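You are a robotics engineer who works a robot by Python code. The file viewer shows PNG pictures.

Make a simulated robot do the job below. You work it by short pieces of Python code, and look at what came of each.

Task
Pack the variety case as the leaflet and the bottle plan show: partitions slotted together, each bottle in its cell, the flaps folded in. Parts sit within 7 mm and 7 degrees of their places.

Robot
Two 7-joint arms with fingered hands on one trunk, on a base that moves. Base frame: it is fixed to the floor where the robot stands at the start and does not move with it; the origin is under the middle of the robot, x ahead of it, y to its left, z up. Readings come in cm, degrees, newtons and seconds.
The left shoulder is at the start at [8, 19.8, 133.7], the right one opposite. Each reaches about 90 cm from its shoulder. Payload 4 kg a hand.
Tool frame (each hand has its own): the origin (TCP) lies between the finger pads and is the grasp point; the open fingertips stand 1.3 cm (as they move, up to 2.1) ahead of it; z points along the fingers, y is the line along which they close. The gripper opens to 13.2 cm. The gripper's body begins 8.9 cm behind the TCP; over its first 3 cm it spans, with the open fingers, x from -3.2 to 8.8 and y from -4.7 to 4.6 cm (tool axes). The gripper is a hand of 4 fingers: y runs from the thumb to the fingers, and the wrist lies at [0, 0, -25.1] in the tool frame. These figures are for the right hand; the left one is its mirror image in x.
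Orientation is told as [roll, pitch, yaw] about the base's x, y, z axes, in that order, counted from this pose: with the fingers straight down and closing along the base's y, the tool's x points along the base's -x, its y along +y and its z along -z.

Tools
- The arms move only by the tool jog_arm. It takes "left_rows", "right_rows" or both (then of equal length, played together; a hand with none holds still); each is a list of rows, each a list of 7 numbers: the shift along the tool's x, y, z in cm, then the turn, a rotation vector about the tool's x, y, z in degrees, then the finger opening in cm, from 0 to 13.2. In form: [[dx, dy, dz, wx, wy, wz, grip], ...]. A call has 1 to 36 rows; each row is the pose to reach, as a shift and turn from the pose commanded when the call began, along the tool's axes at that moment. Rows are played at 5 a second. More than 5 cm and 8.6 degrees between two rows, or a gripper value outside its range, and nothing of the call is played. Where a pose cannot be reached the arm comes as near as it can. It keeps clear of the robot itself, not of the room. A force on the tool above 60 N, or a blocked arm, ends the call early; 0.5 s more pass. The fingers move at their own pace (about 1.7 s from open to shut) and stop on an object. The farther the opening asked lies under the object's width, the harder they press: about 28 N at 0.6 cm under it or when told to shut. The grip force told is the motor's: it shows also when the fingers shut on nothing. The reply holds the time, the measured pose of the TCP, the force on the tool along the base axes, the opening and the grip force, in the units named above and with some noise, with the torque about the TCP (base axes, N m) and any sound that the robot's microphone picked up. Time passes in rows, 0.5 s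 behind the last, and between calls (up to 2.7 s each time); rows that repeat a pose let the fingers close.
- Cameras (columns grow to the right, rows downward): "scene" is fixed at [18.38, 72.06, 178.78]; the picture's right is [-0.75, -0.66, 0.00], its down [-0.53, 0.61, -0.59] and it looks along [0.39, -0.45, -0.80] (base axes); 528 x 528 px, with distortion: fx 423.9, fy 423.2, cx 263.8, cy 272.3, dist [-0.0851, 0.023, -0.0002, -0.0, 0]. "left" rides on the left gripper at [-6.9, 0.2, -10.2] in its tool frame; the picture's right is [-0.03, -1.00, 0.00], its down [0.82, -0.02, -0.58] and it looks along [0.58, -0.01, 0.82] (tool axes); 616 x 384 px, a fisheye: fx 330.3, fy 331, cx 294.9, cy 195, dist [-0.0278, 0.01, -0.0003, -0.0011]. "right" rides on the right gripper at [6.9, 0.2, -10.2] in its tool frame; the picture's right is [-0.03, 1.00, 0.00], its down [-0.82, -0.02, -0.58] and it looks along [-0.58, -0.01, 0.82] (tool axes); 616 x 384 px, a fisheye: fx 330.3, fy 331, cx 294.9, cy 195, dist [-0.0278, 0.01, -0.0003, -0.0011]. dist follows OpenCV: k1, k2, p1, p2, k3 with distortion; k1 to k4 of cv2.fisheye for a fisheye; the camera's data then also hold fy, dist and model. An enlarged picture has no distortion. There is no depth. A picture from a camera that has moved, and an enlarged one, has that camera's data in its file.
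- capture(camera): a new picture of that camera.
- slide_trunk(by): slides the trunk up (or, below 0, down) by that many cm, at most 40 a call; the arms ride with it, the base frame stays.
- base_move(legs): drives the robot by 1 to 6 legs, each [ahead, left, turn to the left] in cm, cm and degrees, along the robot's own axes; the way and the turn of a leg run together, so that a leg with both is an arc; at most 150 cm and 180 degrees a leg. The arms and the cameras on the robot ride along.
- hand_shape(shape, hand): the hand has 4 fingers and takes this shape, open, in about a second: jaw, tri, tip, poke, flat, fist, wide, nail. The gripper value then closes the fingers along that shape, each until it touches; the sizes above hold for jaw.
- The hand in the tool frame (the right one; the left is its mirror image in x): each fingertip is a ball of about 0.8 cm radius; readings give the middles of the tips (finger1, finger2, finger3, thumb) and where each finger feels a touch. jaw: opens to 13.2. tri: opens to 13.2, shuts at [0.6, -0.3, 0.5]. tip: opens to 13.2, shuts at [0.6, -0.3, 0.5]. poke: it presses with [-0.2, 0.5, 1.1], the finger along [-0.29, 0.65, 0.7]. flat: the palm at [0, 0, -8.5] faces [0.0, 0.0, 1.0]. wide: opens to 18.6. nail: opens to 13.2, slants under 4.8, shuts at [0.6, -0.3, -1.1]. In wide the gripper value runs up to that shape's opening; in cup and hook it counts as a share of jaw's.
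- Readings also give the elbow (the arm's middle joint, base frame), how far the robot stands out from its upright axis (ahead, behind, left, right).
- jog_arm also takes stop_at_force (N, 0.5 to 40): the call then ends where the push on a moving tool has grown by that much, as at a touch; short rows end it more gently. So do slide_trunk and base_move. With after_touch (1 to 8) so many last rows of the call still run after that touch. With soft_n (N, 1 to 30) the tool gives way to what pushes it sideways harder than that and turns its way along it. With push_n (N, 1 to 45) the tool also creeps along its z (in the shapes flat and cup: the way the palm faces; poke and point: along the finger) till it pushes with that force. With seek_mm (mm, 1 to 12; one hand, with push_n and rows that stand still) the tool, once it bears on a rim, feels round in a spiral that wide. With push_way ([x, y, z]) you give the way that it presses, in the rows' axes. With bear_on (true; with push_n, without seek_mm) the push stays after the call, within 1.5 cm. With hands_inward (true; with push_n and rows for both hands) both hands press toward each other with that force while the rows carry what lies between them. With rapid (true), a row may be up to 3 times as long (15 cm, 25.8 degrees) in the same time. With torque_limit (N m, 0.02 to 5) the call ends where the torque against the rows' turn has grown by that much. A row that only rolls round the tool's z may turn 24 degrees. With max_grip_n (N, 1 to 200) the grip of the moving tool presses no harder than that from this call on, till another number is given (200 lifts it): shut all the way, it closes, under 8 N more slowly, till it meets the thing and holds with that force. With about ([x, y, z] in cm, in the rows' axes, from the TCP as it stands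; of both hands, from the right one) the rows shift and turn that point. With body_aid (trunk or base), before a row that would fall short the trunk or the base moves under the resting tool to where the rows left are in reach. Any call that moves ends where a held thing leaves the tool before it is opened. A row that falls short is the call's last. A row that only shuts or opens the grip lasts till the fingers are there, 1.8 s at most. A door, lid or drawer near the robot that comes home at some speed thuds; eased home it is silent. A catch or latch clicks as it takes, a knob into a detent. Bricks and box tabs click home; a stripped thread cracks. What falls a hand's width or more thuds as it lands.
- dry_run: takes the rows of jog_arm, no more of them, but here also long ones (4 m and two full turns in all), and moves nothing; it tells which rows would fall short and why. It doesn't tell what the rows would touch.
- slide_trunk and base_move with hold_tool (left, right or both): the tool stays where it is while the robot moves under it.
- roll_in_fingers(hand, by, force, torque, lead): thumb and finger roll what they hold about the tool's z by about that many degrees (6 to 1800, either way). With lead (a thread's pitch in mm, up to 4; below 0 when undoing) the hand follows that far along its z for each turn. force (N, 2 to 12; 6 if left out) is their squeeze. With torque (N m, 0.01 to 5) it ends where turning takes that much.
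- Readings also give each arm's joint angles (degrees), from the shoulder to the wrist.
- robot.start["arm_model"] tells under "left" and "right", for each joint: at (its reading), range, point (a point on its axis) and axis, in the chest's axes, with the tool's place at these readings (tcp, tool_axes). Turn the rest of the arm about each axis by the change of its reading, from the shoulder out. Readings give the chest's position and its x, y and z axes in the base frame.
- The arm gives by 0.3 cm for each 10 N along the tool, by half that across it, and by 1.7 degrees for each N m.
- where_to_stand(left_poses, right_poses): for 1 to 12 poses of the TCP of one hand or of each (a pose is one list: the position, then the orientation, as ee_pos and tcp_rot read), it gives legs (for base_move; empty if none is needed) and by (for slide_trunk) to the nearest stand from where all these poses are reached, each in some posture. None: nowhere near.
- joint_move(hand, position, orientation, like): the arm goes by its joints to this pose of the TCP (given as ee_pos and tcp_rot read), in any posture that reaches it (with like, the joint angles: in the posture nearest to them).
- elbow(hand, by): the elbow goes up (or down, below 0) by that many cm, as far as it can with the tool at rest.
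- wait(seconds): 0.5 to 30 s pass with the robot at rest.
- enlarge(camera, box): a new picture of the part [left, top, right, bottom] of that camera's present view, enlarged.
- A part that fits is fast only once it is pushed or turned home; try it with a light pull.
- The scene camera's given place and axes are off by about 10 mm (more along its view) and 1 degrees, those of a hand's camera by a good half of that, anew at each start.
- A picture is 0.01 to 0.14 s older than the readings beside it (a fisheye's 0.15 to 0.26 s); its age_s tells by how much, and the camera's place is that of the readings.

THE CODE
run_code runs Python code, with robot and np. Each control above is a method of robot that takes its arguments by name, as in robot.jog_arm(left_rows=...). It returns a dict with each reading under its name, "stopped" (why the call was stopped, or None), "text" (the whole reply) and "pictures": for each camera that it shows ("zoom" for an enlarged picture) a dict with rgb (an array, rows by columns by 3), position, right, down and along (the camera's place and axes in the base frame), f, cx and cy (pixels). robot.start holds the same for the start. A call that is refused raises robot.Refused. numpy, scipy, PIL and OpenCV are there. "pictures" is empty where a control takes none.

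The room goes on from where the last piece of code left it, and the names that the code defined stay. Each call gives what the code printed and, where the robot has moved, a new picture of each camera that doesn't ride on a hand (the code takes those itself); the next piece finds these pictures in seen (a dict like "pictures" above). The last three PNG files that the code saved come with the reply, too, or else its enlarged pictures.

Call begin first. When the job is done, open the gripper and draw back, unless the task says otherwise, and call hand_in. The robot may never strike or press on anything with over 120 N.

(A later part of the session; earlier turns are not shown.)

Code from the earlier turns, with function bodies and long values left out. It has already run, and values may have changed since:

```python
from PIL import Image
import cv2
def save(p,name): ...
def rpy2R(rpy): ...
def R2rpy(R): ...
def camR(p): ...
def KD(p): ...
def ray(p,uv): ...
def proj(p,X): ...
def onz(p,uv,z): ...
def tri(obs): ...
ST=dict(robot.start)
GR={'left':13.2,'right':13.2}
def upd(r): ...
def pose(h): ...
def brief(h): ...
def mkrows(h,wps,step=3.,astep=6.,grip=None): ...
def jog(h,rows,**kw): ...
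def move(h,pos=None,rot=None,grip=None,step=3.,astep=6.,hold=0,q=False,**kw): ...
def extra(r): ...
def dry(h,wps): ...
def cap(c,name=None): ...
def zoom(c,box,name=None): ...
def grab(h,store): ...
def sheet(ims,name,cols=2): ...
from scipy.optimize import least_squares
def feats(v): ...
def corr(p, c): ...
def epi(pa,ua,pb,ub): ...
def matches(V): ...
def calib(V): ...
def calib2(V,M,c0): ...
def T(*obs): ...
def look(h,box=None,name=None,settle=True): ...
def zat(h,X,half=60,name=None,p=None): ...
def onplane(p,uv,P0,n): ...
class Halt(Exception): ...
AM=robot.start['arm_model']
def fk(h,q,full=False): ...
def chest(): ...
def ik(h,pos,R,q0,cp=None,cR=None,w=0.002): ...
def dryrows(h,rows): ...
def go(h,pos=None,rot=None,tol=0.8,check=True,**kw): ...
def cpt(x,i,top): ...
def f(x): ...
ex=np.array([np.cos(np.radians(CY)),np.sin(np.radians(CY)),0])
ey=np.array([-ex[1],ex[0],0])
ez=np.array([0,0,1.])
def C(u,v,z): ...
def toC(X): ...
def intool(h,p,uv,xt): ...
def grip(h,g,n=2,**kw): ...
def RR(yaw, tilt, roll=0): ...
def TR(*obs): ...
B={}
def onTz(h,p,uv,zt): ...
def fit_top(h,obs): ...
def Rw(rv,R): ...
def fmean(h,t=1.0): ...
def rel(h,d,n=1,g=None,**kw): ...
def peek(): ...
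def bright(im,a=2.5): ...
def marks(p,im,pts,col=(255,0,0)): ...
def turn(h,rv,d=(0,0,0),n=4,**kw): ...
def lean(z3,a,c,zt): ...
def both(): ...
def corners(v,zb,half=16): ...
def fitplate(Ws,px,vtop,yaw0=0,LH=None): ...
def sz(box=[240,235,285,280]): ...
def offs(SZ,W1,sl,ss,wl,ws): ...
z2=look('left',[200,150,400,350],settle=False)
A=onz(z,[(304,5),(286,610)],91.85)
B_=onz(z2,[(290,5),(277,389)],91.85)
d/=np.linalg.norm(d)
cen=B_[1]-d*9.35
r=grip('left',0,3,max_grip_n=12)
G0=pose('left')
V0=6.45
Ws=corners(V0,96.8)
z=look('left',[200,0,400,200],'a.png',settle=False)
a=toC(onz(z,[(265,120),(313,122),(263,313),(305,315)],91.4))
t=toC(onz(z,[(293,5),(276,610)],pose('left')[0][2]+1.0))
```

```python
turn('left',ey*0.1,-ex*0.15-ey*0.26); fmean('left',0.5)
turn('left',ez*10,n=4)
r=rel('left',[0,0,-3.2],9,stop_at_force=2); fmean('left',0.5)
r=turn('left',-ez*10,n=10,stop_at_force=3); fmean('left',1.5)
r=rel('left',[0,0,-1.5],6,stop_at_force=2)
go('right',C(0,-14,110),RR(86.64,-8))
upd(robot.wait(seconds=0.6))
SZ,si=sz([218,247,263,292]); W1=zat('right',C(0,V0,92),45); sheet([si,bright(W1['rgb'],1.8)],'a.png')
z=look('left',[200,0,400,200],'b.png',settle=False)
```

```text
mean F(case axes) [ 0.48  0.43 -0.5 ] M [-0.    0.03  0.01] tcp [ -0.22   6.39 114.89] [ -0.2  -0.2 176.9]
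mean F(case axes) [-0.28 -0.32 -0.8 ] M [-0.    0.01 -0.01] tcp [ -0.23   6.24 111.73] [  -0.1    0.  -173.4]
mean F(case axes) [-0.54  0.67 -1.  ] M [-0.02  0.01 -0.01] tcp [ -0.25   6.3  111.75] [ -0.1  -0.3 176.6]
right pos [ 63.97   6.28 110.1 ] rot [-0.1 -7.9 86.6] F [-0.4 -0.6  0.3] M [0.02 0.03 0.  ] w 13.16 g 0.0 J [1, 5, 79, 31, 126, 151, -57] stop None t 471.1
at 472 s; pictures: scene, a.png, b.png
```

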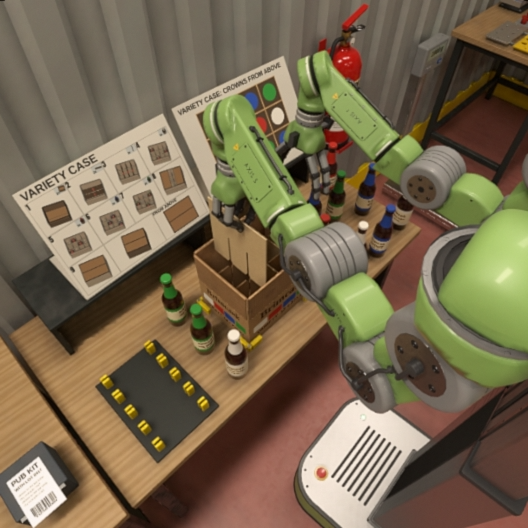

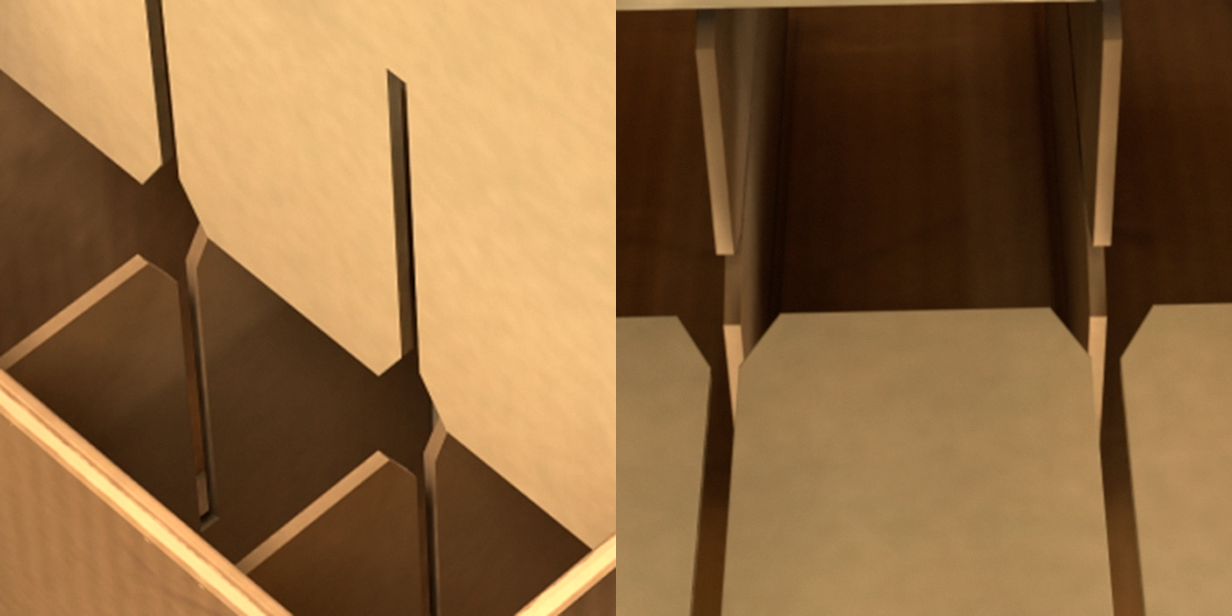

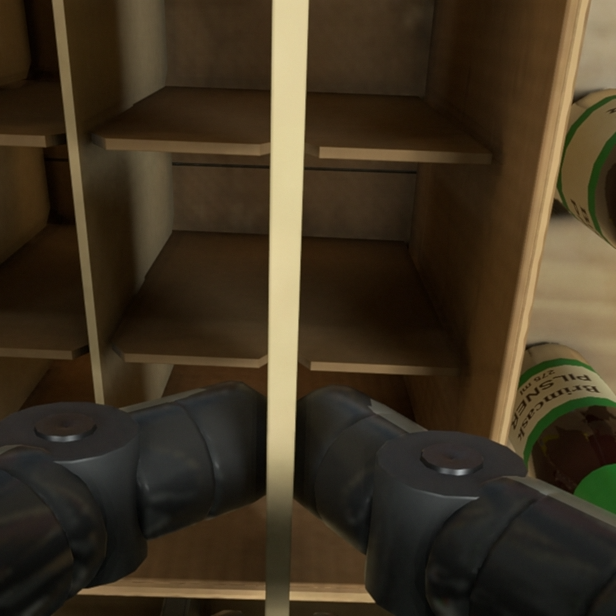

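```python
d=offs(SZ,W1,[(141,258),(204,214),(383,455),(440,412)],[(143,184),(206,236),(380,377),(447,432)],[(109,254),(117,325),(486,246),(482,316)],[(62,316),(163,314),(435,308),(538,305)])
a=toC(onz(z,[(260,151),(320,153),(258,362),(311,364)],91.4)); t=toC(onz(z,[(290,5),(277,610)],pose('left')[0][2]+1.0)); print(a,t)
assert abs(d[0])<.3 and abs(d[1])<.3
go('right',C(0,-20,110),RR(86.64,-8),q=True)
rel('left',-ex*d[0]*.7-ey*d[1]*.6-ez*0.4,3)
for dz in (6,6,5):
    r=rel('left',-ez*dz,24,stop_at_force=3); fmean('left',0.5)
    if r['stopped']: break
else:
    r=rel('left',-ez*2.8,16,stop_at_force=3); fmean('left',1)
SZ,si=sz([200,225,290,315]); W1=zat('right',C(0,V0,92),55); sheet([si,bright(W1['rgb'],1.8)],'a.png')
```

```text
du,dv,zb [-0.05 -0.17 92.3 ] res [ 0.03  0.01 -0.03 -0.01]
[[-3.03  5.49 91.4 ]
 [-3.03  7.28 91.4 ]
 [ 3.4   5.48 91.4 ]
 [ 3.41  7.29 91.4 ]] [[ -6.68   6.41 111.24]
 [ -0.46   6.44 111.24]]
mean F(case axes) [ 0.63 -0.56  0.6 ] M [-0.01 -0.01  0.  ] tcp [ -0.23   6.39 103.86] [ -0.1  -0.3 176.6]
mean F(case axes) [-0.49 -0.13  0.6 ] M [ 0.02  0.01 -0.02] tcp [-0.13  6.29 97.85] [  0.   -0.3 176.6]
mean F(case axes) [-0.01  0.1  -0.1 ] M [0.01 0.   0.03] tcp [ 0.01  6.38 92.8 ] [  0.   -0.3 176.6]
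left joints allow a turn about the tool's z of: [130.0, -210.0]
stops so far: 2
stopped in row 16 (left hand): the force on the tool changed by as much as was asked; the commanded pose now lies on the row's line, as far along as the tool got
mean F(case axes) [-0.62  0.26  0.4 ] M [-0.    0.01 -0.01] tcp [-0.2   6.33 90.46] [  0.   -0.3 176.6]
at 496 s; pictures: scene, a.png
```

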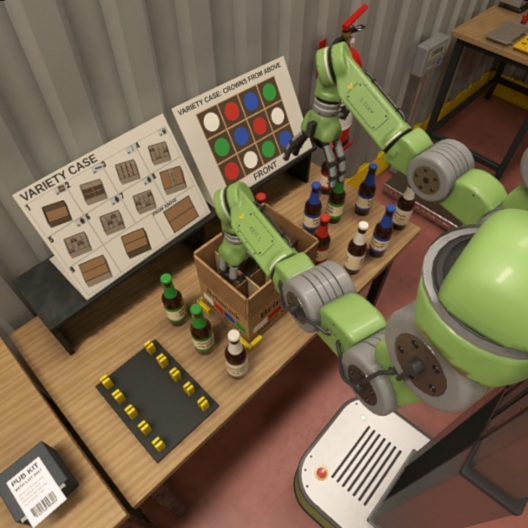

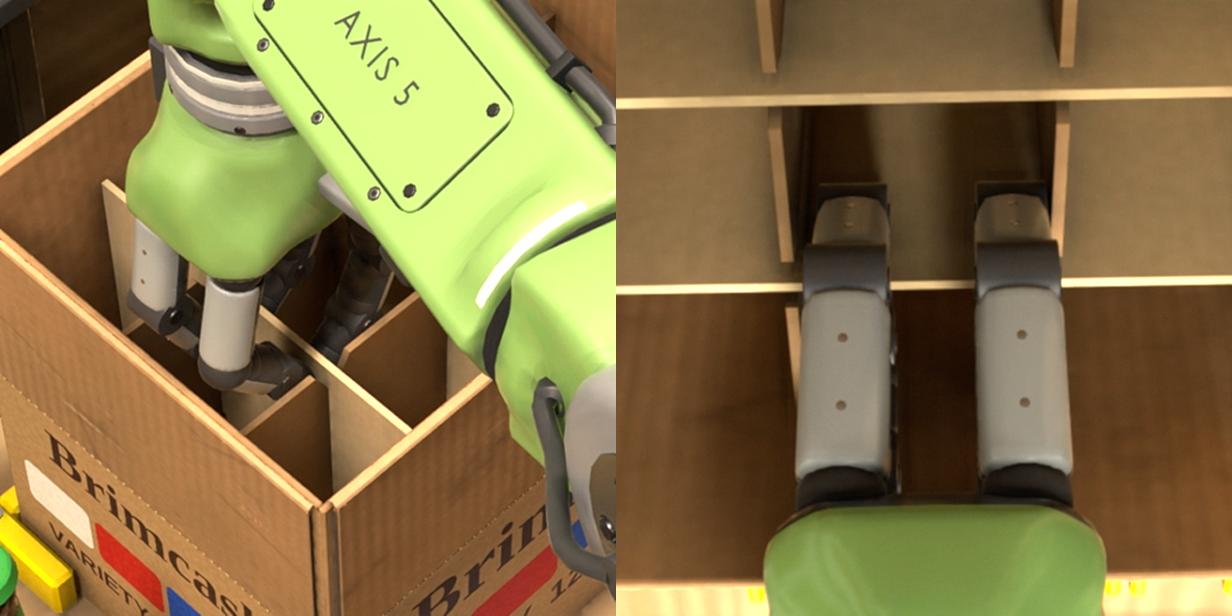

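```python
r=jog('left',[[0,0,0,0,0,0,float(g)] for g in (0.3,0.6,0.9,1.2)])
rel('left',[0,0,4],8); rel('left',[0,0,10],5); brief('left')
go('right',C(0,-30,109),RR(86.64,-25),q=True)
go('left',C(0,0,112),RR(-93.36,-35),grip=13.2)
upd(robot.wait(seconds=0.6))
Z=zat('left',C(0,0,91),130,'a.png'); print(toC(Z['position']))
SZ=zoom('scene',[190,195,330,335],'b.png')
```

```text
left pos [ 64.92  26.53 104.44] rot [ -0.1  -0.3 176.6] F [-0.3  0.4  0.1] M [ 0.03 -0.02  0.03] w 1.22 g 0.0 J [-19, 14, 70, 18, 47, -130, -28] stop None t 501.5
left pos [ 64.73  20.28 112.06] rot [  0.5 -35.1 -93.6] F [-0.1  0.3  0.1] M [ 0.01  0.01 -0.02] w 13.12 g 0.1 J [-10, 12, 87, 2, 74, -116, 50] stop None t 506.6
[ -0.09   0.38 123.67]
at 507 s; pictures: scene, a.png, b.png
```

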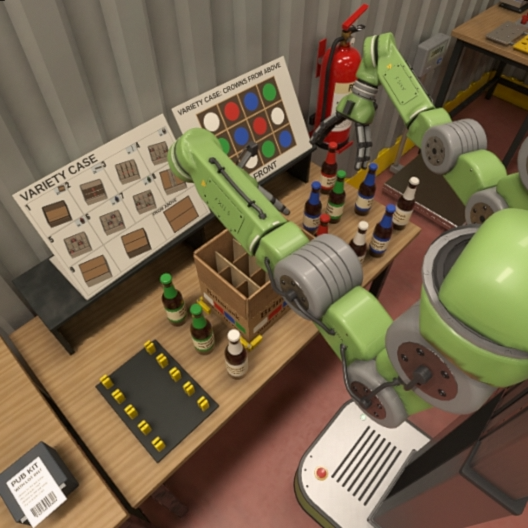

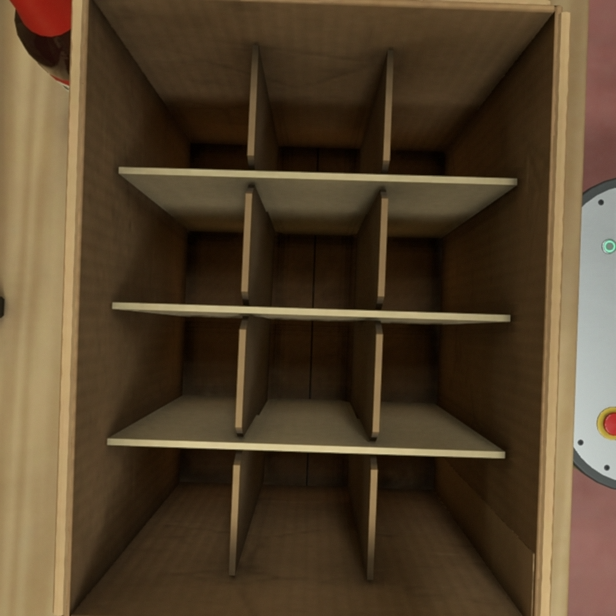

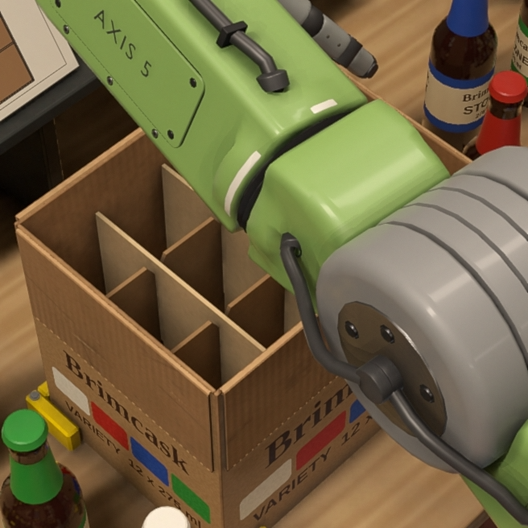

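```python
print(toC(onz(Z,[(119,171),(517,182),(113,306),(510,319),(108,442),(505,455),(255,45),(391,50),(232,576),(370,579)],91.4)))
go('left',C(0,0,106),rpy2R([0,0,-93.36]))
go('right',C(0,-27,106),RR(86.64,-35))
HS={}
ims=[]
for shp,g in [('jaw',2.6),('tri',2.6),('tip',2.6),('nail',2.6)]:
    upd(robot.hand_shape(shape=shp,hand='left')); GR['left']=13.2
    jog('left',[[0,0,0,0,0,0,g]]*2); upd(robot.wait(seconds=0.5))
    w=zat('right',C(0,0,110),75); HS[shp,g]=(w,pose('left'),ST['left_fingertips']); ims.append(w['rgb']); print(shp,ST['left_width'],ST['left_fingertips'])
sheet(ims,'a.png')
```

```text
[[  9.21  -6.31  91.4 ]
 [ -9.41  -6.4   91.4 ]
 [  9.3   -0.    91.4 ]
 [ -9.29   0.02  91.4 ]
 [  9.34   6.36  91.4 ]
 [ -9.27   6.41  91.4 ]
 [  3.05 -12.39  91.4 ]
 [ -3.31 -12.37  91.4 ]
 [  3.36  12.47  91.4 ]
 [ -3.12  12.42  91.4 ]]
left pos [ 64.8   20.05 106.13] rot [ -0.3   0.  -93.2] F [ 0.5 -0.1  0. ] M [-0.02  0.01  0.  ] w 13.12 g 0.1 J [-25, 25, 72, 1, 42, -121, 64] stop None t 508.7
right pos [ 63.14  -6.68 105.99] rot [ -0.2 -35.3  86.9] F [-1.  -0.1 -0.1] M [ 0.   -0.03  0.01] w 13.16 g 0.1 J [28, 17, 60, 25, 153, 150, -76] stop None t 509.9
jaw 2.55 [[-1.88, 2.03, 0.57], [1.78, 2.07, 0.49], [1.81, -2.02, 0.53], [-1.8, -2.1, 0.44]]
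tri 2.58 [[-1.83, 1.95, 0.54], [1.85, 2.14, 0.51], [1.81, -2.11, 0.48], [-1.85, -2.03, 0.5]]
tip 2.49 [[-1.82, 2.08, 0.5], [1.83, 2.1, 0.5], [1.8, -2.1, 0.52], [-1.77, -2.08, 0.5]]
nail 2.52 [[-1.79, 2.1, -1.03], [1.87, 2.07, -1.02], [1.84, -2.07, -1.09], [-1.9, -2.11, -1.1]]
at 527 s; pictures: scene, a.png
```

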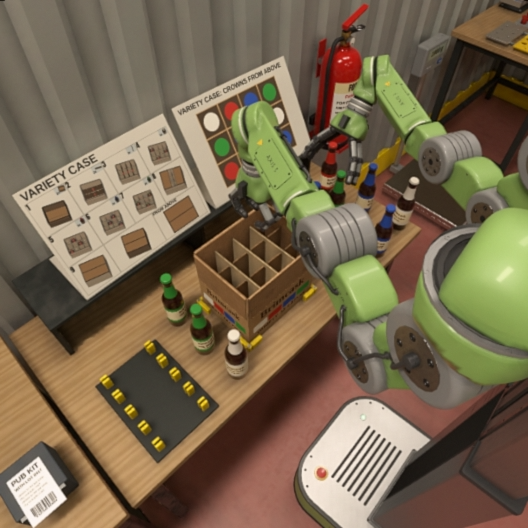

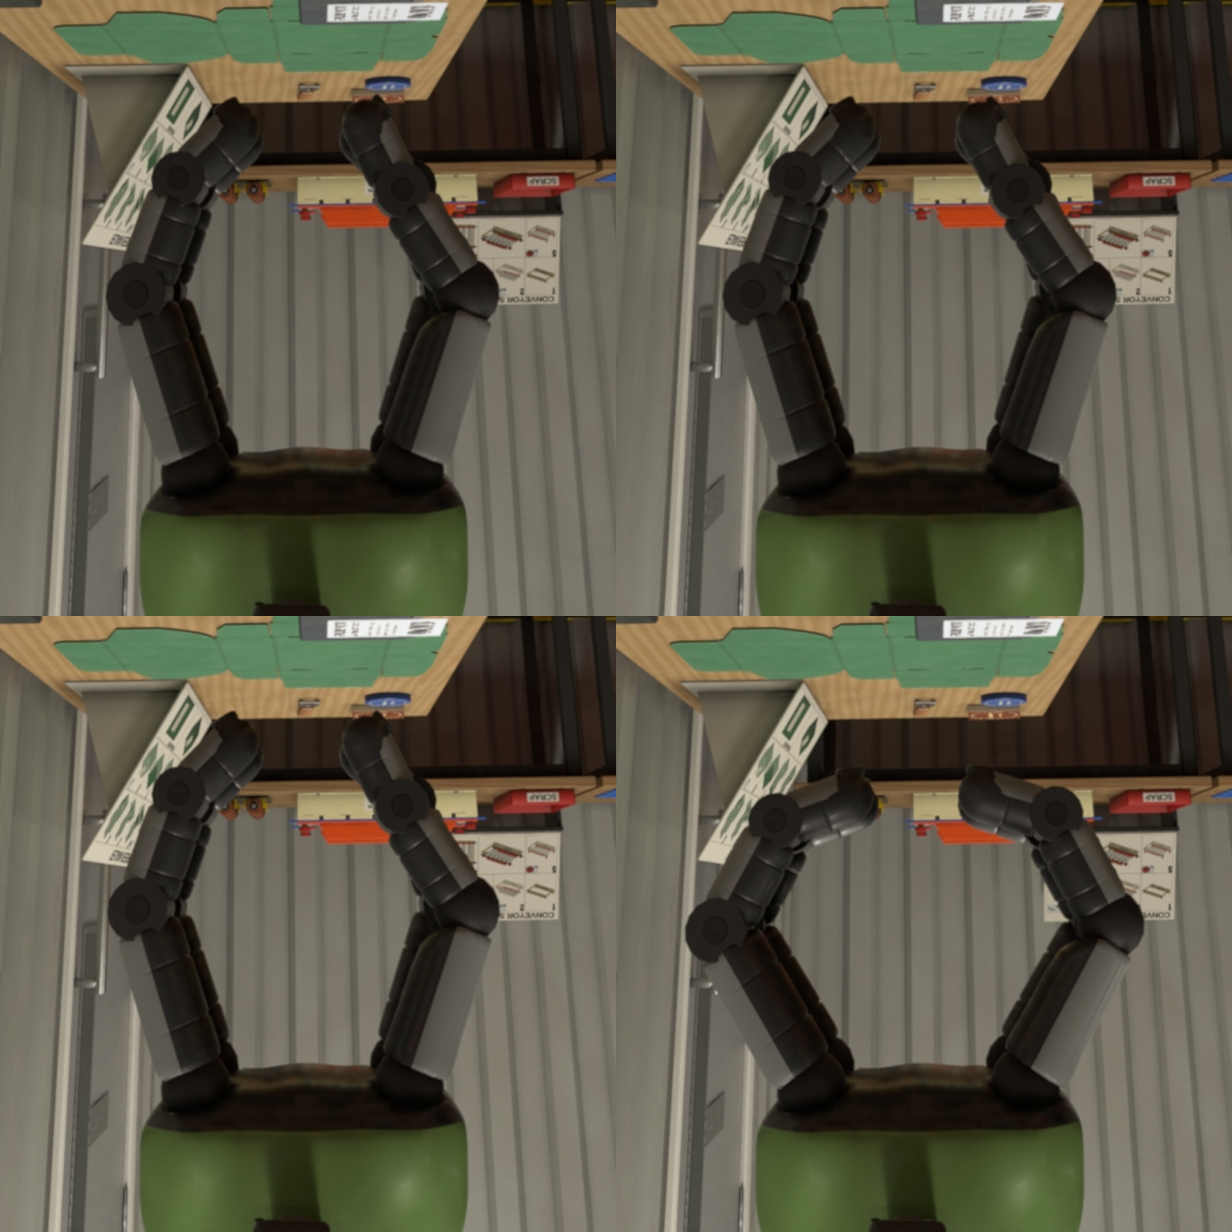

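```python
w,(P,R),_=HS['jaw',2.6]
print(intool('left',w,[(178,177),(136,293),(402,189),(468,292),(195,475),(410,470),(106,293),(498,292),(140,530),(467,530)],-2.6))
upd(robot.hand_shape(shape='jaw',hand='left')); GR['left']=13.2
go('left',[62,42,108],[0,0,-93.3],grip=6)
go('right',[52,-22,102],RR(86.64,-30))
upd(robot.wait(seconds=0.6))
pb=cap('right')
wb=zat('right',[59.7,-2.73,84],75,'a.png',p=pb); wc=zat('right',[59.7,-2.73,90],30,'b.png',p=pb); print(wb['position'])
```

```text
[[ -2.6    3.75  -1.08]
 [ -2.6    4.88  -4.31]
 [ -2.6   -2.92  -1.53]
 [ -2.6   -4.71  -4.43]
 [ -2.6    3.07  -9.02]
 [ -2.6   -2.84  -8.98]
 [ -2.6    5.75  -4.3 ]
 [ -2.6   -5.58  -4.44]
 [ -2.6    4.54 -10.32]
 [ -2.6   -4.32 -10.45]]
left pos [ 62.01  42.17 108.14] rot [ -0.2  -0.2 -93.3] F [ 0.3  1.4 -0.1] M [ 0.    0.04 -0.02] w 5.99 g 0.1 J [-1, -2, 97, 11, 50, -134, 48] stop None t 529.8
right pos [ 52.05 -22.09 102.05] rot [  0.2 -29.9  86.9] F [-0.3  0.2  0.3] M [0.01 0.01 0.03] w 13.16 g 0.1 J [47, 16, 66, 12, 140, 151, -101] stop None t 532.3
[ 51.08 -32.26 107.07]
at 533 s; pictures: scene, a.png, b.png
```

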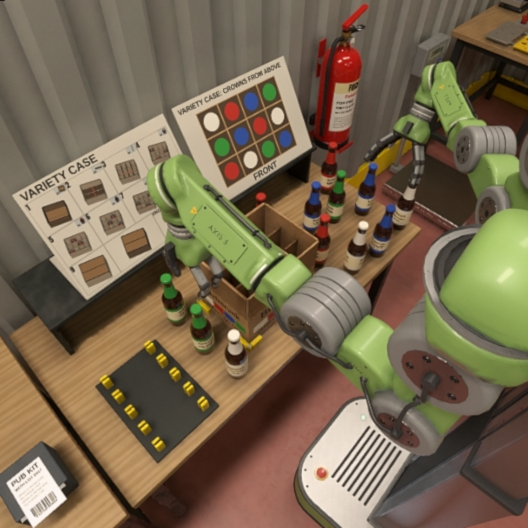

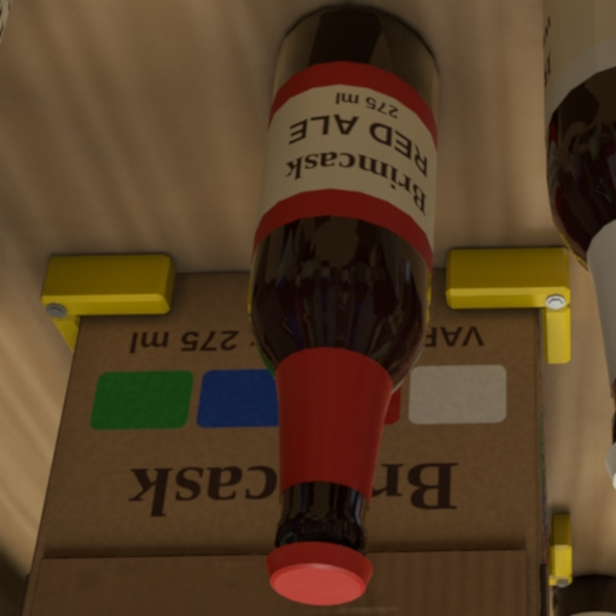

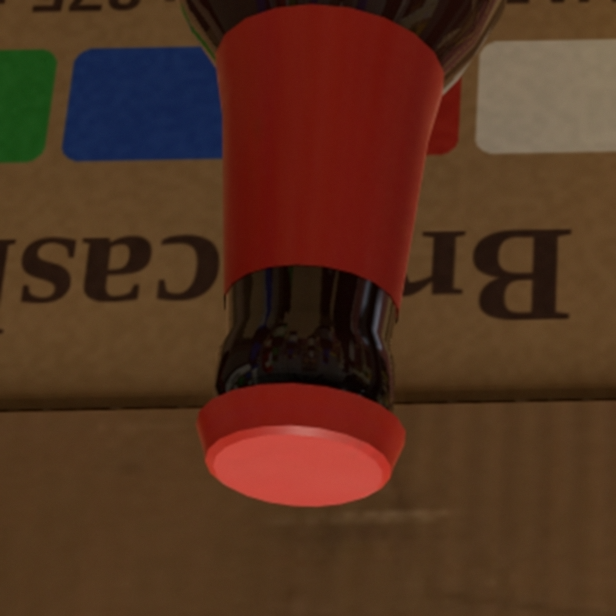

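```python
Bc=np.array([59.7,-2.73,0]); nn=wb['position']-Bc; nn[2]=0; nn/=np.linalg.norm(nn)
def prof(w,l,r):
    a=onplane(w,l,Bc,nn); b=onplane(w,r,Bc,nn); print('z %.2f r %.2f'%((a[2]+b[2])/2,np.linalg.norm((a-b)[:2])/2),((a+b)/2)[:2])
for l,r_ in [((205,455),(393,471)),((197,416),(405,435)),((218,375),(396,390)),((230,330),(394,342)),((223,305),(399,320)),((224,180),(422,195)),((217,65),(443,85))]: prof(wc,l,r_)
for l,r_ in [((248,300),(430,315)),((260,190),(435,203)),((274,70),(440,82))]: prof(wb,l,r_)
```

```text
z 92.43 r 1.34 [59.75 -2.75]
z 91.82 r 1.49 [59.77 -2.75]
z 91.11 r 1.29 [59.73 -2.74]
z 90.32 r 1.20 [59.72 -2.73]
z 89.92 r 1.29 [59.75 -2.75]
z 87.72 r 1.49 [59.72 -2.74]
z 85.63 r 1.75 [59.74 -2.74]
z 82.71 r 2.83 [59.74 -2.74]
z 78.07 r 2.87 [59.75 -2.74]
z 72.44 r 2.89 [59.75 -2.75]
at 533 s; pictures: none, as the robot has not moved
```

```python
B.update(W_end=np.array([48.6,-34.2,92.]),G_far=np.array([77.2,40.75,92.]),G_near=np.array([65.0,41.8,92.]),W_left=np.array([53.43,41.0,92.]))
B['B_end']=np.array([61.55,-31.4,92.]); B['B_near']=np.array([47.7,-18.7,92.])
UC={'far':6.38,'mid':0.,'near':-6.38}; VC=[9.55,3.2,-3.2,-9.55]
def shoulder(h):
    cp,cR=chest(); return cp+cR@np.array(AM[h]['point'][1])
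def stand(h,S):
    d=np.array(S,float)-shoulder(h)[:2]; hd=ST['robot x, y, heading'][2]
    a=np.radians(hd); leg=[d[0]*np.cos(a)+d[1]*np.sin(a),-d[0]*np.sin(a)+d[1]*np.cos(a),-hd if abs(hd)>.5 else 0]
    r=upd(robot.base_move(legs=[[float(x) for x in leg]])); print('base',ST['robot x, y, heading'],'shoulder',shoulder(h),r['stopped'])
    if r['stopped']: raise Halt(r['stopped'])
def trunk_top():
    up=ST['trunk travel left (down, up)'][1]
    if up>0.6: upd(robot.slide_trunk(by=up-0.2))
def arc(h,P1,n=6):
    S=shoulder(h)[:2]; P0=pose(h)[0]; a0=np.arctan2(*(P0[:2]-S)[::-1]); a1=np.arctan2(*(np.array(P1)[:2]-S)[::-1]); r0=np.linalg.norm(P0[:2]-S); r1=np.linalg.norm(np.array(P1)[:2]-S)
    return [np.r_[S+(r0+(r1-r0)*s)*np.array([np.cos(a0+(a1-a0)*s),np.sin(a0+(a1-a0)*s)]),P0[2]+(P1[2]-P0[2])*s] for s in np.linspace(0,1,n+1)[1:]]
def path(h,wps,step=2.5,astep=5,grip=None,ease=True,**kw):
    rows=mkrows(h,wps,step,astep,grip)
    while len(rows)>34: step*=1.15; astep*=1.15; rows=mkrows(h,wps,step,astep,grip)
    if ease and len(rows)>3:
        R_=np.array(rows); first=R_[0].copy(); first[:6]*=0.35; last=R_[-1]*.7+R_[-2]*.3
        rows=[first.tolist()]+rows[:-1]+[last.tolist(),rows[-1]]
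    ok,t=dryrows(h,rows)
    if not ok: raise Halt('dry: '+t)
    r=jog(h,rows,**kw)
    if r['stopped'] or 'sound' in r['text']: print(extra(r))
    if r['stopped']: brief(h); raise Halt(r['stopped'])
    return r
def crown(h,X,zt=92.1,half=45):
    w=zat(h,[X[0],X[1],zt],half); im=cv2.GaussianBlur(w['rgb'].astype(np.uint8),(0,0),2)
    u=proj(w,[X[0],X[1],zt]).round().astype(int); c0=np.median(im[u[1]-8:u[1]+9,u[0]-8:u[0]+9].reshape(-1,3),axis=0)
    m=(np.abs(im.astype(float)-c0).max(2)<16).astype(np.uint8); m=cv2.morphologyEx(m,cv2.MORPH_OPEN,np.ones((9,9),np.uint8))
    n_,lab=cv2.connectedComponents(m); m=(lab==lab[u[1],u[0]]).astype(np.uint8)
    cs=max(cv2.findContours(m,cv2.RETR_EXTERNAL,cv2.CHAIN_APPROX_NONE)[0],key=len).reshape(-1,2)
    P=onz(w,cs,zt)[:,:2]; s=least_squares(lambda x:np.linalg.norm(P-x[:2],axis=1)-x[2],[*P.mean(0),1.2],loss='cauchy',f_scale=.04)
    o=w['rgb'].copy(); a=np.linspace(0,2*np.pi,40)
    cv2.polylines(o,[proj(w,np.c_[s.x[0]+s.x[2]*np.cos(a),s.x[1]+s.x[2]*np.sin(a),0*a+zt]).round().astype(np.int32)],True,(255,0,255),2)
    print('crown',s.x,'vs',np.array(X[:2]),'rms',np.sqrt(np.mean(s.fun**2)).round(2))
    return s.x,cv2.resize(o,(308,308),interpolation=cv2.INTER_AREA)
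go('left',[55,66,110],[0,0,-93.3],grip=6)
go('right',[52,-16,106],RR(40,-10),grip=4.5)
trunk_top()
stand('right',[7,8])
go('right',[*B['W_mid'][:2],97],[0,0,-3.36])
upd(robot.wait(seconds=0.5))
c,o=crown('right',B['W_mid']); Image.fromarray(o).save('a.png')
```

```text
left pos [ 55.07  65.89 110.1 ] rot [  0.1  -0.1 -93.6] F [0.2 0.4 0.6] M [-0.03 -0.01 -0.01] w 5.99 g 0.1 J [30, -5, 94, 23, 60, -147, 26] stop None t 535.7
right pos [ 52.01 -16.06 105.82] rot [ -0.2 -10.4  39.7] F [ 0.3 -0.2 -0.4] M [-0.02 -0.01  0.  ] w 4.42 g 0.0 J [35, -19, 81, 55, 128, 151, -42] stop None t 538.6
base [-1.03, 27.57, 0.1] shoulder [  6.34   8.17 142.78] None
right pos [50.3  -7.68 96.87] rot [-0.2  0.1 -3.2] F [ 0.2 -0.4  0. ] M [0.01 0.01 0.03] w 4.42 g 0.0 J [20, 2, 46, 58, 130, 135, 23] stop None t 543.6
crown [48.18 -8.1   1.95] vs [49.91 -7.56] rms 0.25
at 544 s; pictures: scene, a.png
```

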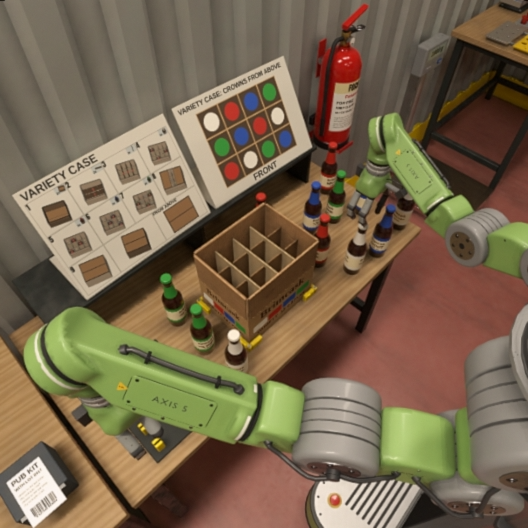

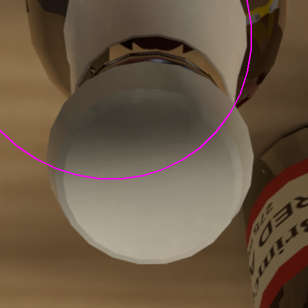

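```python
from scipy.ndimage import map_coordinates
def grads(w,s=1.5):
    im=np.log(cv2.GaussianBlur(w['rgb'].astype(np.float32),(0,0),s)+12)
    return cv2.Sobel(im,cv2.CV_32F,1,0),cv2.Sobel(im,cv2.CV_32F,0,1)
def escore(G,uv,nr,cap_=0.35):
    H,W=G[0].shape[:2]; x=np.clip(uv[:,0].round().astype(int),0,W-1); y=np.clip(uv[:,1].round().astype(int),0,H-1)
    ins=(uv[:,0]>1)&(uv[:,0]<W-2)&(uv[:,1]>1)&(uv[:,1]<H-2)
    g=np.linalg.norm(G[0][y,x]*nr[:,:1]+G[1][y,x]*nr[:,1:],axis=1)
    return (np.minimum(g,cap_)*ins).mean()
def hullpts(uv,n=120):
    h=cv2.convexHull(uv.astype(np.float32)).reshape(-1,2); h=np.vstack([h,h[:1]]); d=np.r_[0,np.cumsum(np.linalg.norm(np.diff(h,axis=0),axis=1))]
    t=np.linspace(0,d[-1],n,endpoint=False); P=np.c_[np.interp(t,d,h[:,0]),np.interp(t,d,h[:,1])]
    T_=np.roll(P,-1,0)-np.roll(P,1,0); T_/=np.linalg.norm(T_,axis=1)[:,None]; return P,np.c_[T_[:,1],-T_[:,0]]
AA=np.linspace(0,2*np.pi,48,endpoint=False)
def ring(c,r,z): return np.c_[c[0]+r*np.cos(AA),c[1]+r*np.sin(AA),0*AA+z]
def crown(h,X,zt=92.15,half=55,rng=0.7):
    w=zat(h,[X[0],X[1],zt],half); G=grads(w,2.5)
    def model(c): return hullpts(proj(w,np.vstack([ring(c,1.33,zt-.05),ring(c,1.48,zt-.62)])))
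    best=np.array(X[:2],float)
    for st,n in ((rng/7,7),(0.025,4)):
        cs=[best+np.array([i,j])*st for i in range(-n,n+1) for j in range(-n,n+1)]
        sc=[escore(G,*model(c)) for c in cs]; best=cs[int(np.argmax(sc))]
    o=w['rgb'].copy(); cv2.polylines(o,[model(best)[0].round().astype(np.int32)],True,(255,0,255),2)
    print('crown',best,'vs',np.array(X[:2]),'score %.2f'%max(sc))
    return best,cv2.resize(o,(308,308),interpolation=cv2.INTER_AREA)
c,o=crown('right',B['W_mid']); Image.fromarray(o).save('a.png')
```

```text
crown [50.14 -7.66] vs [49.91 -7.56] score 0.25
at 544 s; pictures: a.png
```

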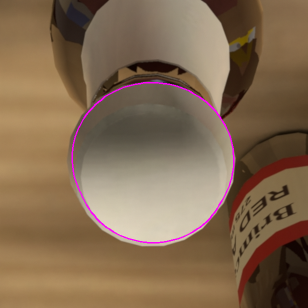

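```python
def crown(h,X,zt=92.3,half=55,rng=0.7):
    w=zat(h,[X[0],X[1],zt],half); G=grads(w,2.5)
    def model(c): return hullpts(proj(w,np.vstack([ring(c,1.35,zt-.05),ring(c,1.5,zt-.62)])))
    best=np.array(X[:2],float)
    for st,n in ((rng/7,7),(0.025,4)):
        cs=[best+np.array([i,j])*st for i in range(-n,n+1) for j in range(-n,n+1)]
        sc=[escore(G,*model(c)) for c in cs]; best=cs[int(np.argmax(sc))]
    o=w['rgb'].copy(); cv2.polylines(o,[model(best)[0].round().astype(np.int32)],True,(255,0,255),2)
    print('crown',best,'vs',np.array(X[:2]),'score %.2f'%max(sc))
    return best,cv2.resize(o,(308,308),interpolation=cv2.INTER_AREA)
c,o=crown('right',B['W_mid'])
go('right',[c[0],c[1],91.6],[0,0,-3.36],step=1,stop_at_force=4)
r=grip('right',0,3,max_grip_n=20)
z=look('right',[180,0,420,240],'a.png')
```

```text
crown [50.09 -7.69] vs [49.91 -7.56] score 0.33
right pos [50.07 -7.65 91.54] rot [ 0.1  0.2 -3.5] F [ 0.6 -0.1  0. ] M [ 0.   -0.01  0.01] w 4.42 g 0.0 J [20, 4, 37, 59, 137, 123, 31] stop None t 546.7
right pos [50.05 -7.69 91.73] rot [ 0.1  0.2 -3.5] F [-0.7  0.2 -0.1] M [-0.01  0.02 -0.05] w 0.0 g 20.0 J [20, 4, 37, 59, 137, 123, 30] stop None t 549.8
right joints allow a turn about the tool's z of: [140.0, -210.0]
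stops so far: 2
['right_fingertips: [[1.8, 0.56, 0.44], [-1.78, 0.52, 0.46], [-1.8, -0.68, 0.61], [1.89, -0.62, 0.52]]']
at 550 s; pictures: scene, a.png
```

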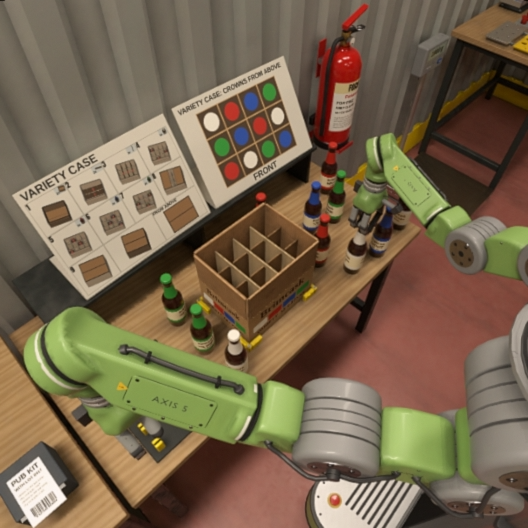

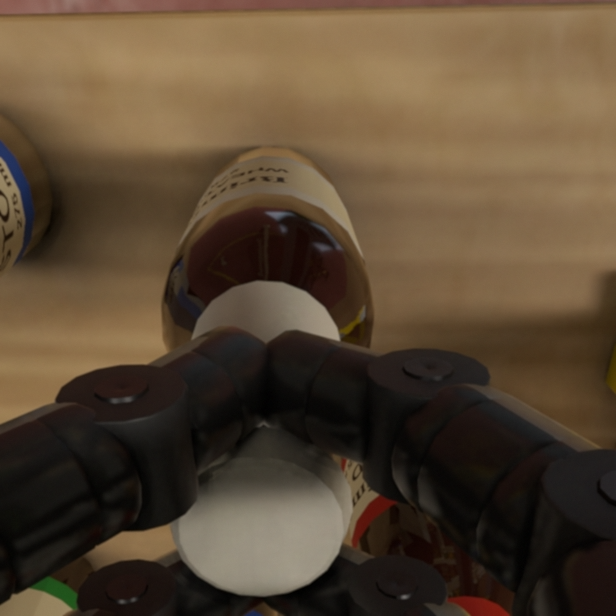

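```python
def touch(h): print([l for l in ST['text'].split('\n') if l.startswith(h) and ('touch' in l or 'fingertips' in l or 'width' in l)])
for k in range(3):
    rel('right',[0,0,0.5],4); fmean('right',0.7); touch('right')
z=look('right',[180,0,420,240],settle=False); SZ=zoom('scene',[325,195,395,285]); sheet([z['rgb'],SZ['rgb']],'a.png')
```

```text
mean F(case axes) [-1.52  0.31 -4.9 ] M [-0.    0.02  0.  ] tcp [-13.01 -28.81  91.94] [ 0.1  0.2 -3.5]
['right_width: 0.0', 'right_fingertips: [[1.8, 0.56, 0.44], [-1.87, 0.45, 0.47], [-1.8, -0.68, 0.61], [1.9, -0.41, 0.41]]']
mean F(case axes) [-0.18 -0.41 -4.4 ] M [-0.    0.02  0.03] tcp [-13.05 -28.66  92.53] [ 0.1  0.2 -3.5]
['right_width: 0.0', 'right_fingertips: [[1.8, 0.56, 0.44], [-1.87, 0.45, 0.47], [-1.8, -0.68, 0.61], [1.9, -0.41, 0.41]]']
mean F(case axes) [-0.19 -0.21 -5.3 ] M [-0.01 -0.02  0.  ] tcp [-12.92 -28.85  93.11] [ 0.1  0.1 -3.6]
['right_width: 0.0', 'right_fingertips: [[1.8, 0.56, 0.44], [-1.87, 0.45, 0.47], [-1.8, -0.68, 0.61], [2.03, -0.37, 0.39]]']
at 556 s; pictures: scene, a.png
```

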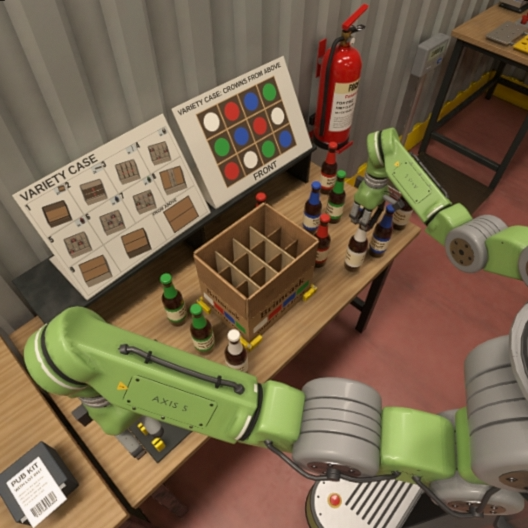

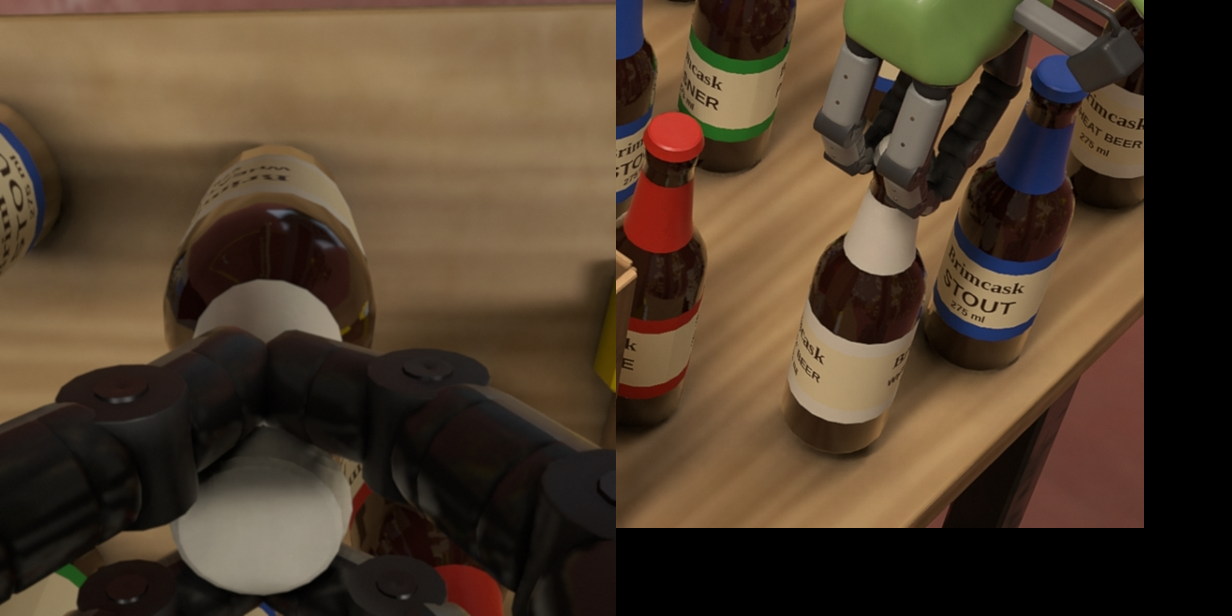

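```python
for k in range(3):
    upd(robot.wait(seconds=3)); touch('right')
r=rel('right',[0,0,0],2); print(r['text'])
z2=look('right',[180,0,420,240],settle=False); 
Image.fromarray(np.hstack([z['rgb'][100:,100:450],z2['rgb'][100:,100:450]])).save('a.png')
```

```text
['right_width: 0.0', 'right_fingertips: [[1.8, 0.56, 0.44], [-1.87, 0.45, 0.47], [-1.8, -0.68, 0.61], [2.03, -0.37, 0.39]]']
['right_width: 0.0', 'right_fingertips: [[1.8, 0.56, 0.44], [-1.87, 0.45, 0.47], [-1.8, -0.68, 0.61], [2.03, -0.37, 0.39]]']
['right_width: 0.0', 'right_fingertips: [[1.8, 0.56, 0.44], [-1.87, 0.45, 0.47], [-1.8, -0.68, 0.61], [2.03, -0.37, 0.39]]']
clock: 565.7
left_ee_pos: [46.54, 69.78, 112.34]
left_tcp_rot: [0.1, -0.1, -93.8]
left_ft_force: [0.0, -0.2, 0.5]
left_mean force: [-0.54, 0.38, 0.11]
left_moment: [0.0, -0.02, 0.05]
left_width: 5.99
left_gripper_force: 0.1
left_shape: jaw
left_fingertips: [[-1.89, 3.69, 0.51], [1.78, 3.83, 0.47], [1.77, -3.73, 0.5], [-1.79, -3.79, 0.55]]
left_joint angles: [30.2, -4.6, 94.1, 22.8, 59.5, -146.9, 25.5]
left_elbow: [20.71, 54.71, 129.07]
right_ee_pos: [50.19, -7.81, 93.11]
right_tcp_rot: [0.1, 0.1, -3.6]
right_ft_force: [-0.5, -0.1, -5.5]
right_mean force: [-0.01, -0.48, -4.13]
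right_moment: [-0.02, 0.03, -0.02]
right_width: 0.0
right_gripper_force: 20.0
right_shape: jaw
right_fingertips: [[1.8, 0.56, 0.44], [-1.87, 0.45, 0.47], [-1.8, -0.68, 0.61], [2.03, -0.37, 0.39]]
right_joint angles: [20.0, 2.9, 39.2, 59.4, 135.2, 126.8, 28.5]
right_elbow: [20.82, 2.83, 115.82]
right joints allow a turn about the tool's z of: [150.0, -210.0]
trunk travel left (down, up): [-83.5, 0.5]
robot x, y, heading: [-0.87, 27.69, -0.1]
stands out: [56.9, 27.5, 48.4, 40.9]
chest position: [-0.52, 27.64, 142.48]
chest axes: [[1.0, -0.0018, -0.0027], [0.0018, 1.0, 0.0001], [0.0027, -0.0002, 1.0]]
stops so far: 2
at 566 s; pictures: scene, a.png
```

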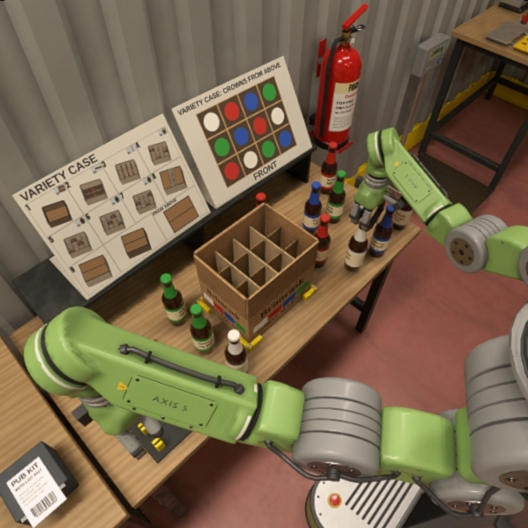

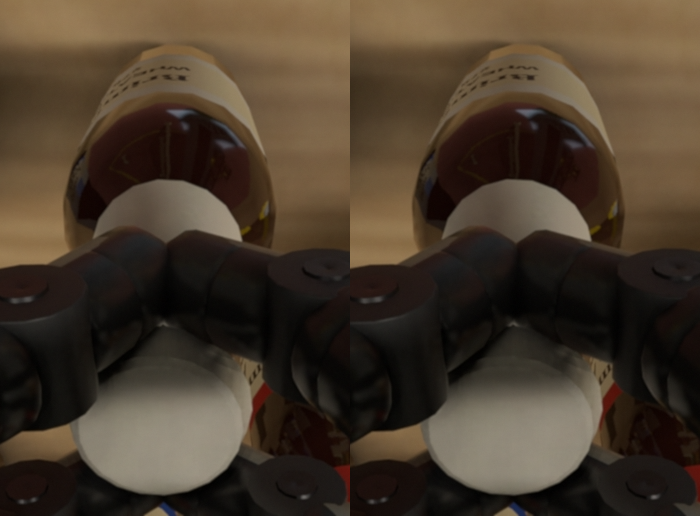

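```python
g=GR['right']
r=jog('right',[[0,0,-1.5,0,0,0,g],[0,0,0,0,0,0,g],[-2,0,0,0,0,0,g],[0,0,0,0,0,0,g],[0,2,0,0,0,0,g],[0,0,0,0,0,0,g],[0,0,0,0,0,0,g]]); print(extra(r))
fmean('right',1.5); touch('right')
z3=look('right',[180,0,420,240],settle=False)
def bottle_fit(h,w=None,show=True,x0=None):
    # silhouette of shoulder + body + base, seen from the hand camera; returns base centre (world)
    P,R=pose(h)
    if w is None: w=look(h,[220,10,380,170],settle=False)
    G=grads(w,1.5); top=P+R@np.array([0,0,0.5])+[0,0,1.2]
    def model(x):
        ax=np.array([x[0],x[1],-20.]); ax/=np.linalg.norm(ax); t0=top+np.r_[x[2:4],0]
        e1=np.cross(ax,[0,1,0]); e1/=np.linalg.norm(e1); e2=np.cross(ax,e1)
        pts=np.vstack([t0+ax*d+rr*(np.outer(np.cos(AA),e1)+np.outer(np.sin(AA),e2)) for d,rr in PROF])
        uv,nr=hullpts(proj(w,pts),200); keep=uv[:,1]<proj(w,t0+ax*9.3)[1]
        return uv[keep],nr[keep],t0+ax*20
    best=np.zeros(4) if x0 is None else np.array(x0,float)
    for st,n,dims in ((0.1,9,(0,1)),(0.04,4,(2,3)),(0.03,4,(0,1))):
        cs=[]
        for i in range(-n,n+1):
            for j in range(-n,n+1):
                c=best.copy(); c[dims[0]]+=i*st; c[dims[1]]+=j*st
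                if dims[0]==2: c[0]-=i*st; c[1]-=j*st
                cs.append(c)
        sc=[escore(G,*model(c)[:2],cap_=0.5) for c in cs]; best=cs[int(np.argmax(sc))]
    uv,nr,base=model(best); o=bright(w['rgb'],1.3)
    for u in uv[::3]: cv2.circle(o,tuple(u.round().astype(int).tolist()),1,(0,255,255),-1)
    print('bottle: base-top',np.r_[best[:2],0]@np.array([ex,ey]).T,'top offset',best[2:],'base (case)',toC(base),'score %.2f'%max(sc))
    return base,best,o,w
PROF=[(9.3,2.8),(10,2.86),(19.5,2.86),(20,2.6)]
base,x,o,w=bottle_fit('right'); Image.fromarray(o).save('a.png')
```

```text
right joints allow a turn about the tool's z of: [150.0, -210.0]
stops so far: 2
mean F(case axes) [ 0.72 -0.26 -3.9 ] M [-0.01 -0.    0.02] tcp [-13.21 -28.71  93.16] [ 0.1  0.1 -3.6]
['right_width: 0.0', 'right_fingertips: [[1.75, 0.54, 0.51], [-1.87, 0.45, 0.47], [-1.8, -0.68, 0.61], [1.89, -0.42, 0.35]]']
bottle: base-top [0.24 0.1 ] top offset [0.12 0.04] base (case) [-12.85 -28.56  73.86] score 0.39
at 569 s; pictures: scene, a.png
```

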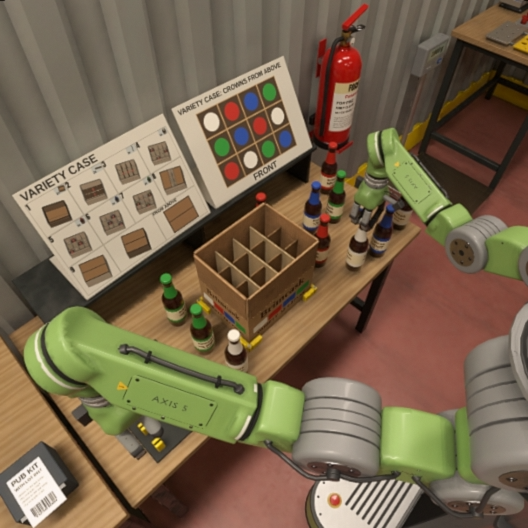

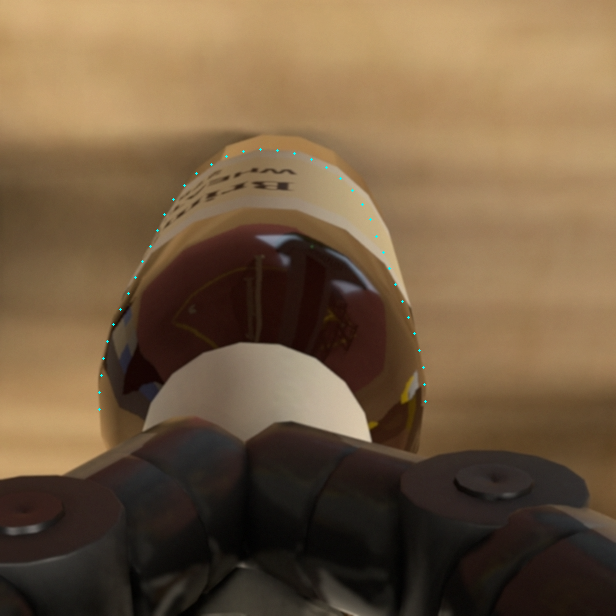

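```python
print(onplane(wb,[(357,4),(352,62),(350,84),(343,189),(340,216)],Bc+nn*2.87,nn)[:,2]-72.44,onplane(wb,(333,348),Bc+nn*1.75,nn)[2]-72.44)
def bottle_fit(h,w=None,x0=None,up=1.2,rng=9):
    P,R=pose(h)
    top=P+R@np.array([0,0,0.5])+[0,0,up]
    if w is None: w=zat(h,top-[0,0,11],80)
    G=grads(w,1.5); cam=w['position']
    def model(x):
        ax=np.array([x[0],x[1],-20.]); ax/=np.linalg.norm(ax); t0=top+np.r_[x[2:4],0]
        e1=cam-t0; e1-=ax*(e1@ax); e1/=np.linalg.norm(e1); e2=np.cross(ax,e1)
        circ=lambda d,rr,A: t0+ax*d+rr*(np.outer(np.cos(A),e1)+np.outer(np.sin(A),e2))
        uv,nr=hullpts(proj(w,np.vstack([circ(d,rr,AA) for d,rr in PROF])),160)
        a,b=proj(w,[t0+ax*9.3,t0+ax*20]); keep=(uv-a)@(b-a)>0
        U=[uv[keep]];N=[nr[keep]]
        for d,rr in LAB:
            u=proj(w,circ(d,rr,np.radians(np.linspace(-55,55,30)))); T_=np.gradient(u,axis=0); T_/=np.linalg.norm(T_,axis=1)[:,None]; U.append(u); N.append(np.c_[T_[:,1],-T_[:,0]])
        return np.vstack(U),np.vstack(N),t0+ax*20
    best=np.zeros(4) if x0 is None else np.array(x0,float)
    for st,n,dims in ((0.1,rng,(0,1)),(0.04,4,(2,3)),(0.03,4,(0,1)),(0.03,3,(2,3)),(0.02,3,(0,1))):
        cs=[]
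        for i in range(-n,n+1):
            for j in range(-n,n+1):
                c=best.copy(); c[dims[0]]+=i*st; c[dims[1]]+=j*st
                if dims[0]==2: c[0]-=i*st; c[1]-=j*st
                cs.append(c)
        sc=[escore(G,*model(c)[:2],cap_=0.6) for c in cs]; best=cs[int(np.argmax(sc))]
    uv,nr,base=model(best); o=bright(w['rgb'],1.3)
    for u in uv[::2]: cv2.circle(o,tuple(u.round().astype(int).tolist()),1,(0,255,255),-1)
    print('bottle: base-top',np.r_[best[:2],0]@np.array([ex,ey]).T,'top offset',best[2:],'base (case)',toC(base),'score %.2f'%max(sc))
    return base,best,o,w
hh=onplane(wb,[(352,62),(340,216)],Bc+nn*2.87,nn)[:,2]-72.44
LAB=[(20-hh[0],2.88),(20-hh[1],2.88)]
base,x,o,w=bottle_fit('right'); Image.fromarray(o).save('a.png')
```

```text
[-0.08  2.65  3.64  8.07  9.15] 13.161937963047095
bottle: base-top [ 0.88 -0.02] top offset [0.02 0.07] base (case) [-12.31 -28.66  73.88] score 0.40
at 569 s; pictures: a.png
```

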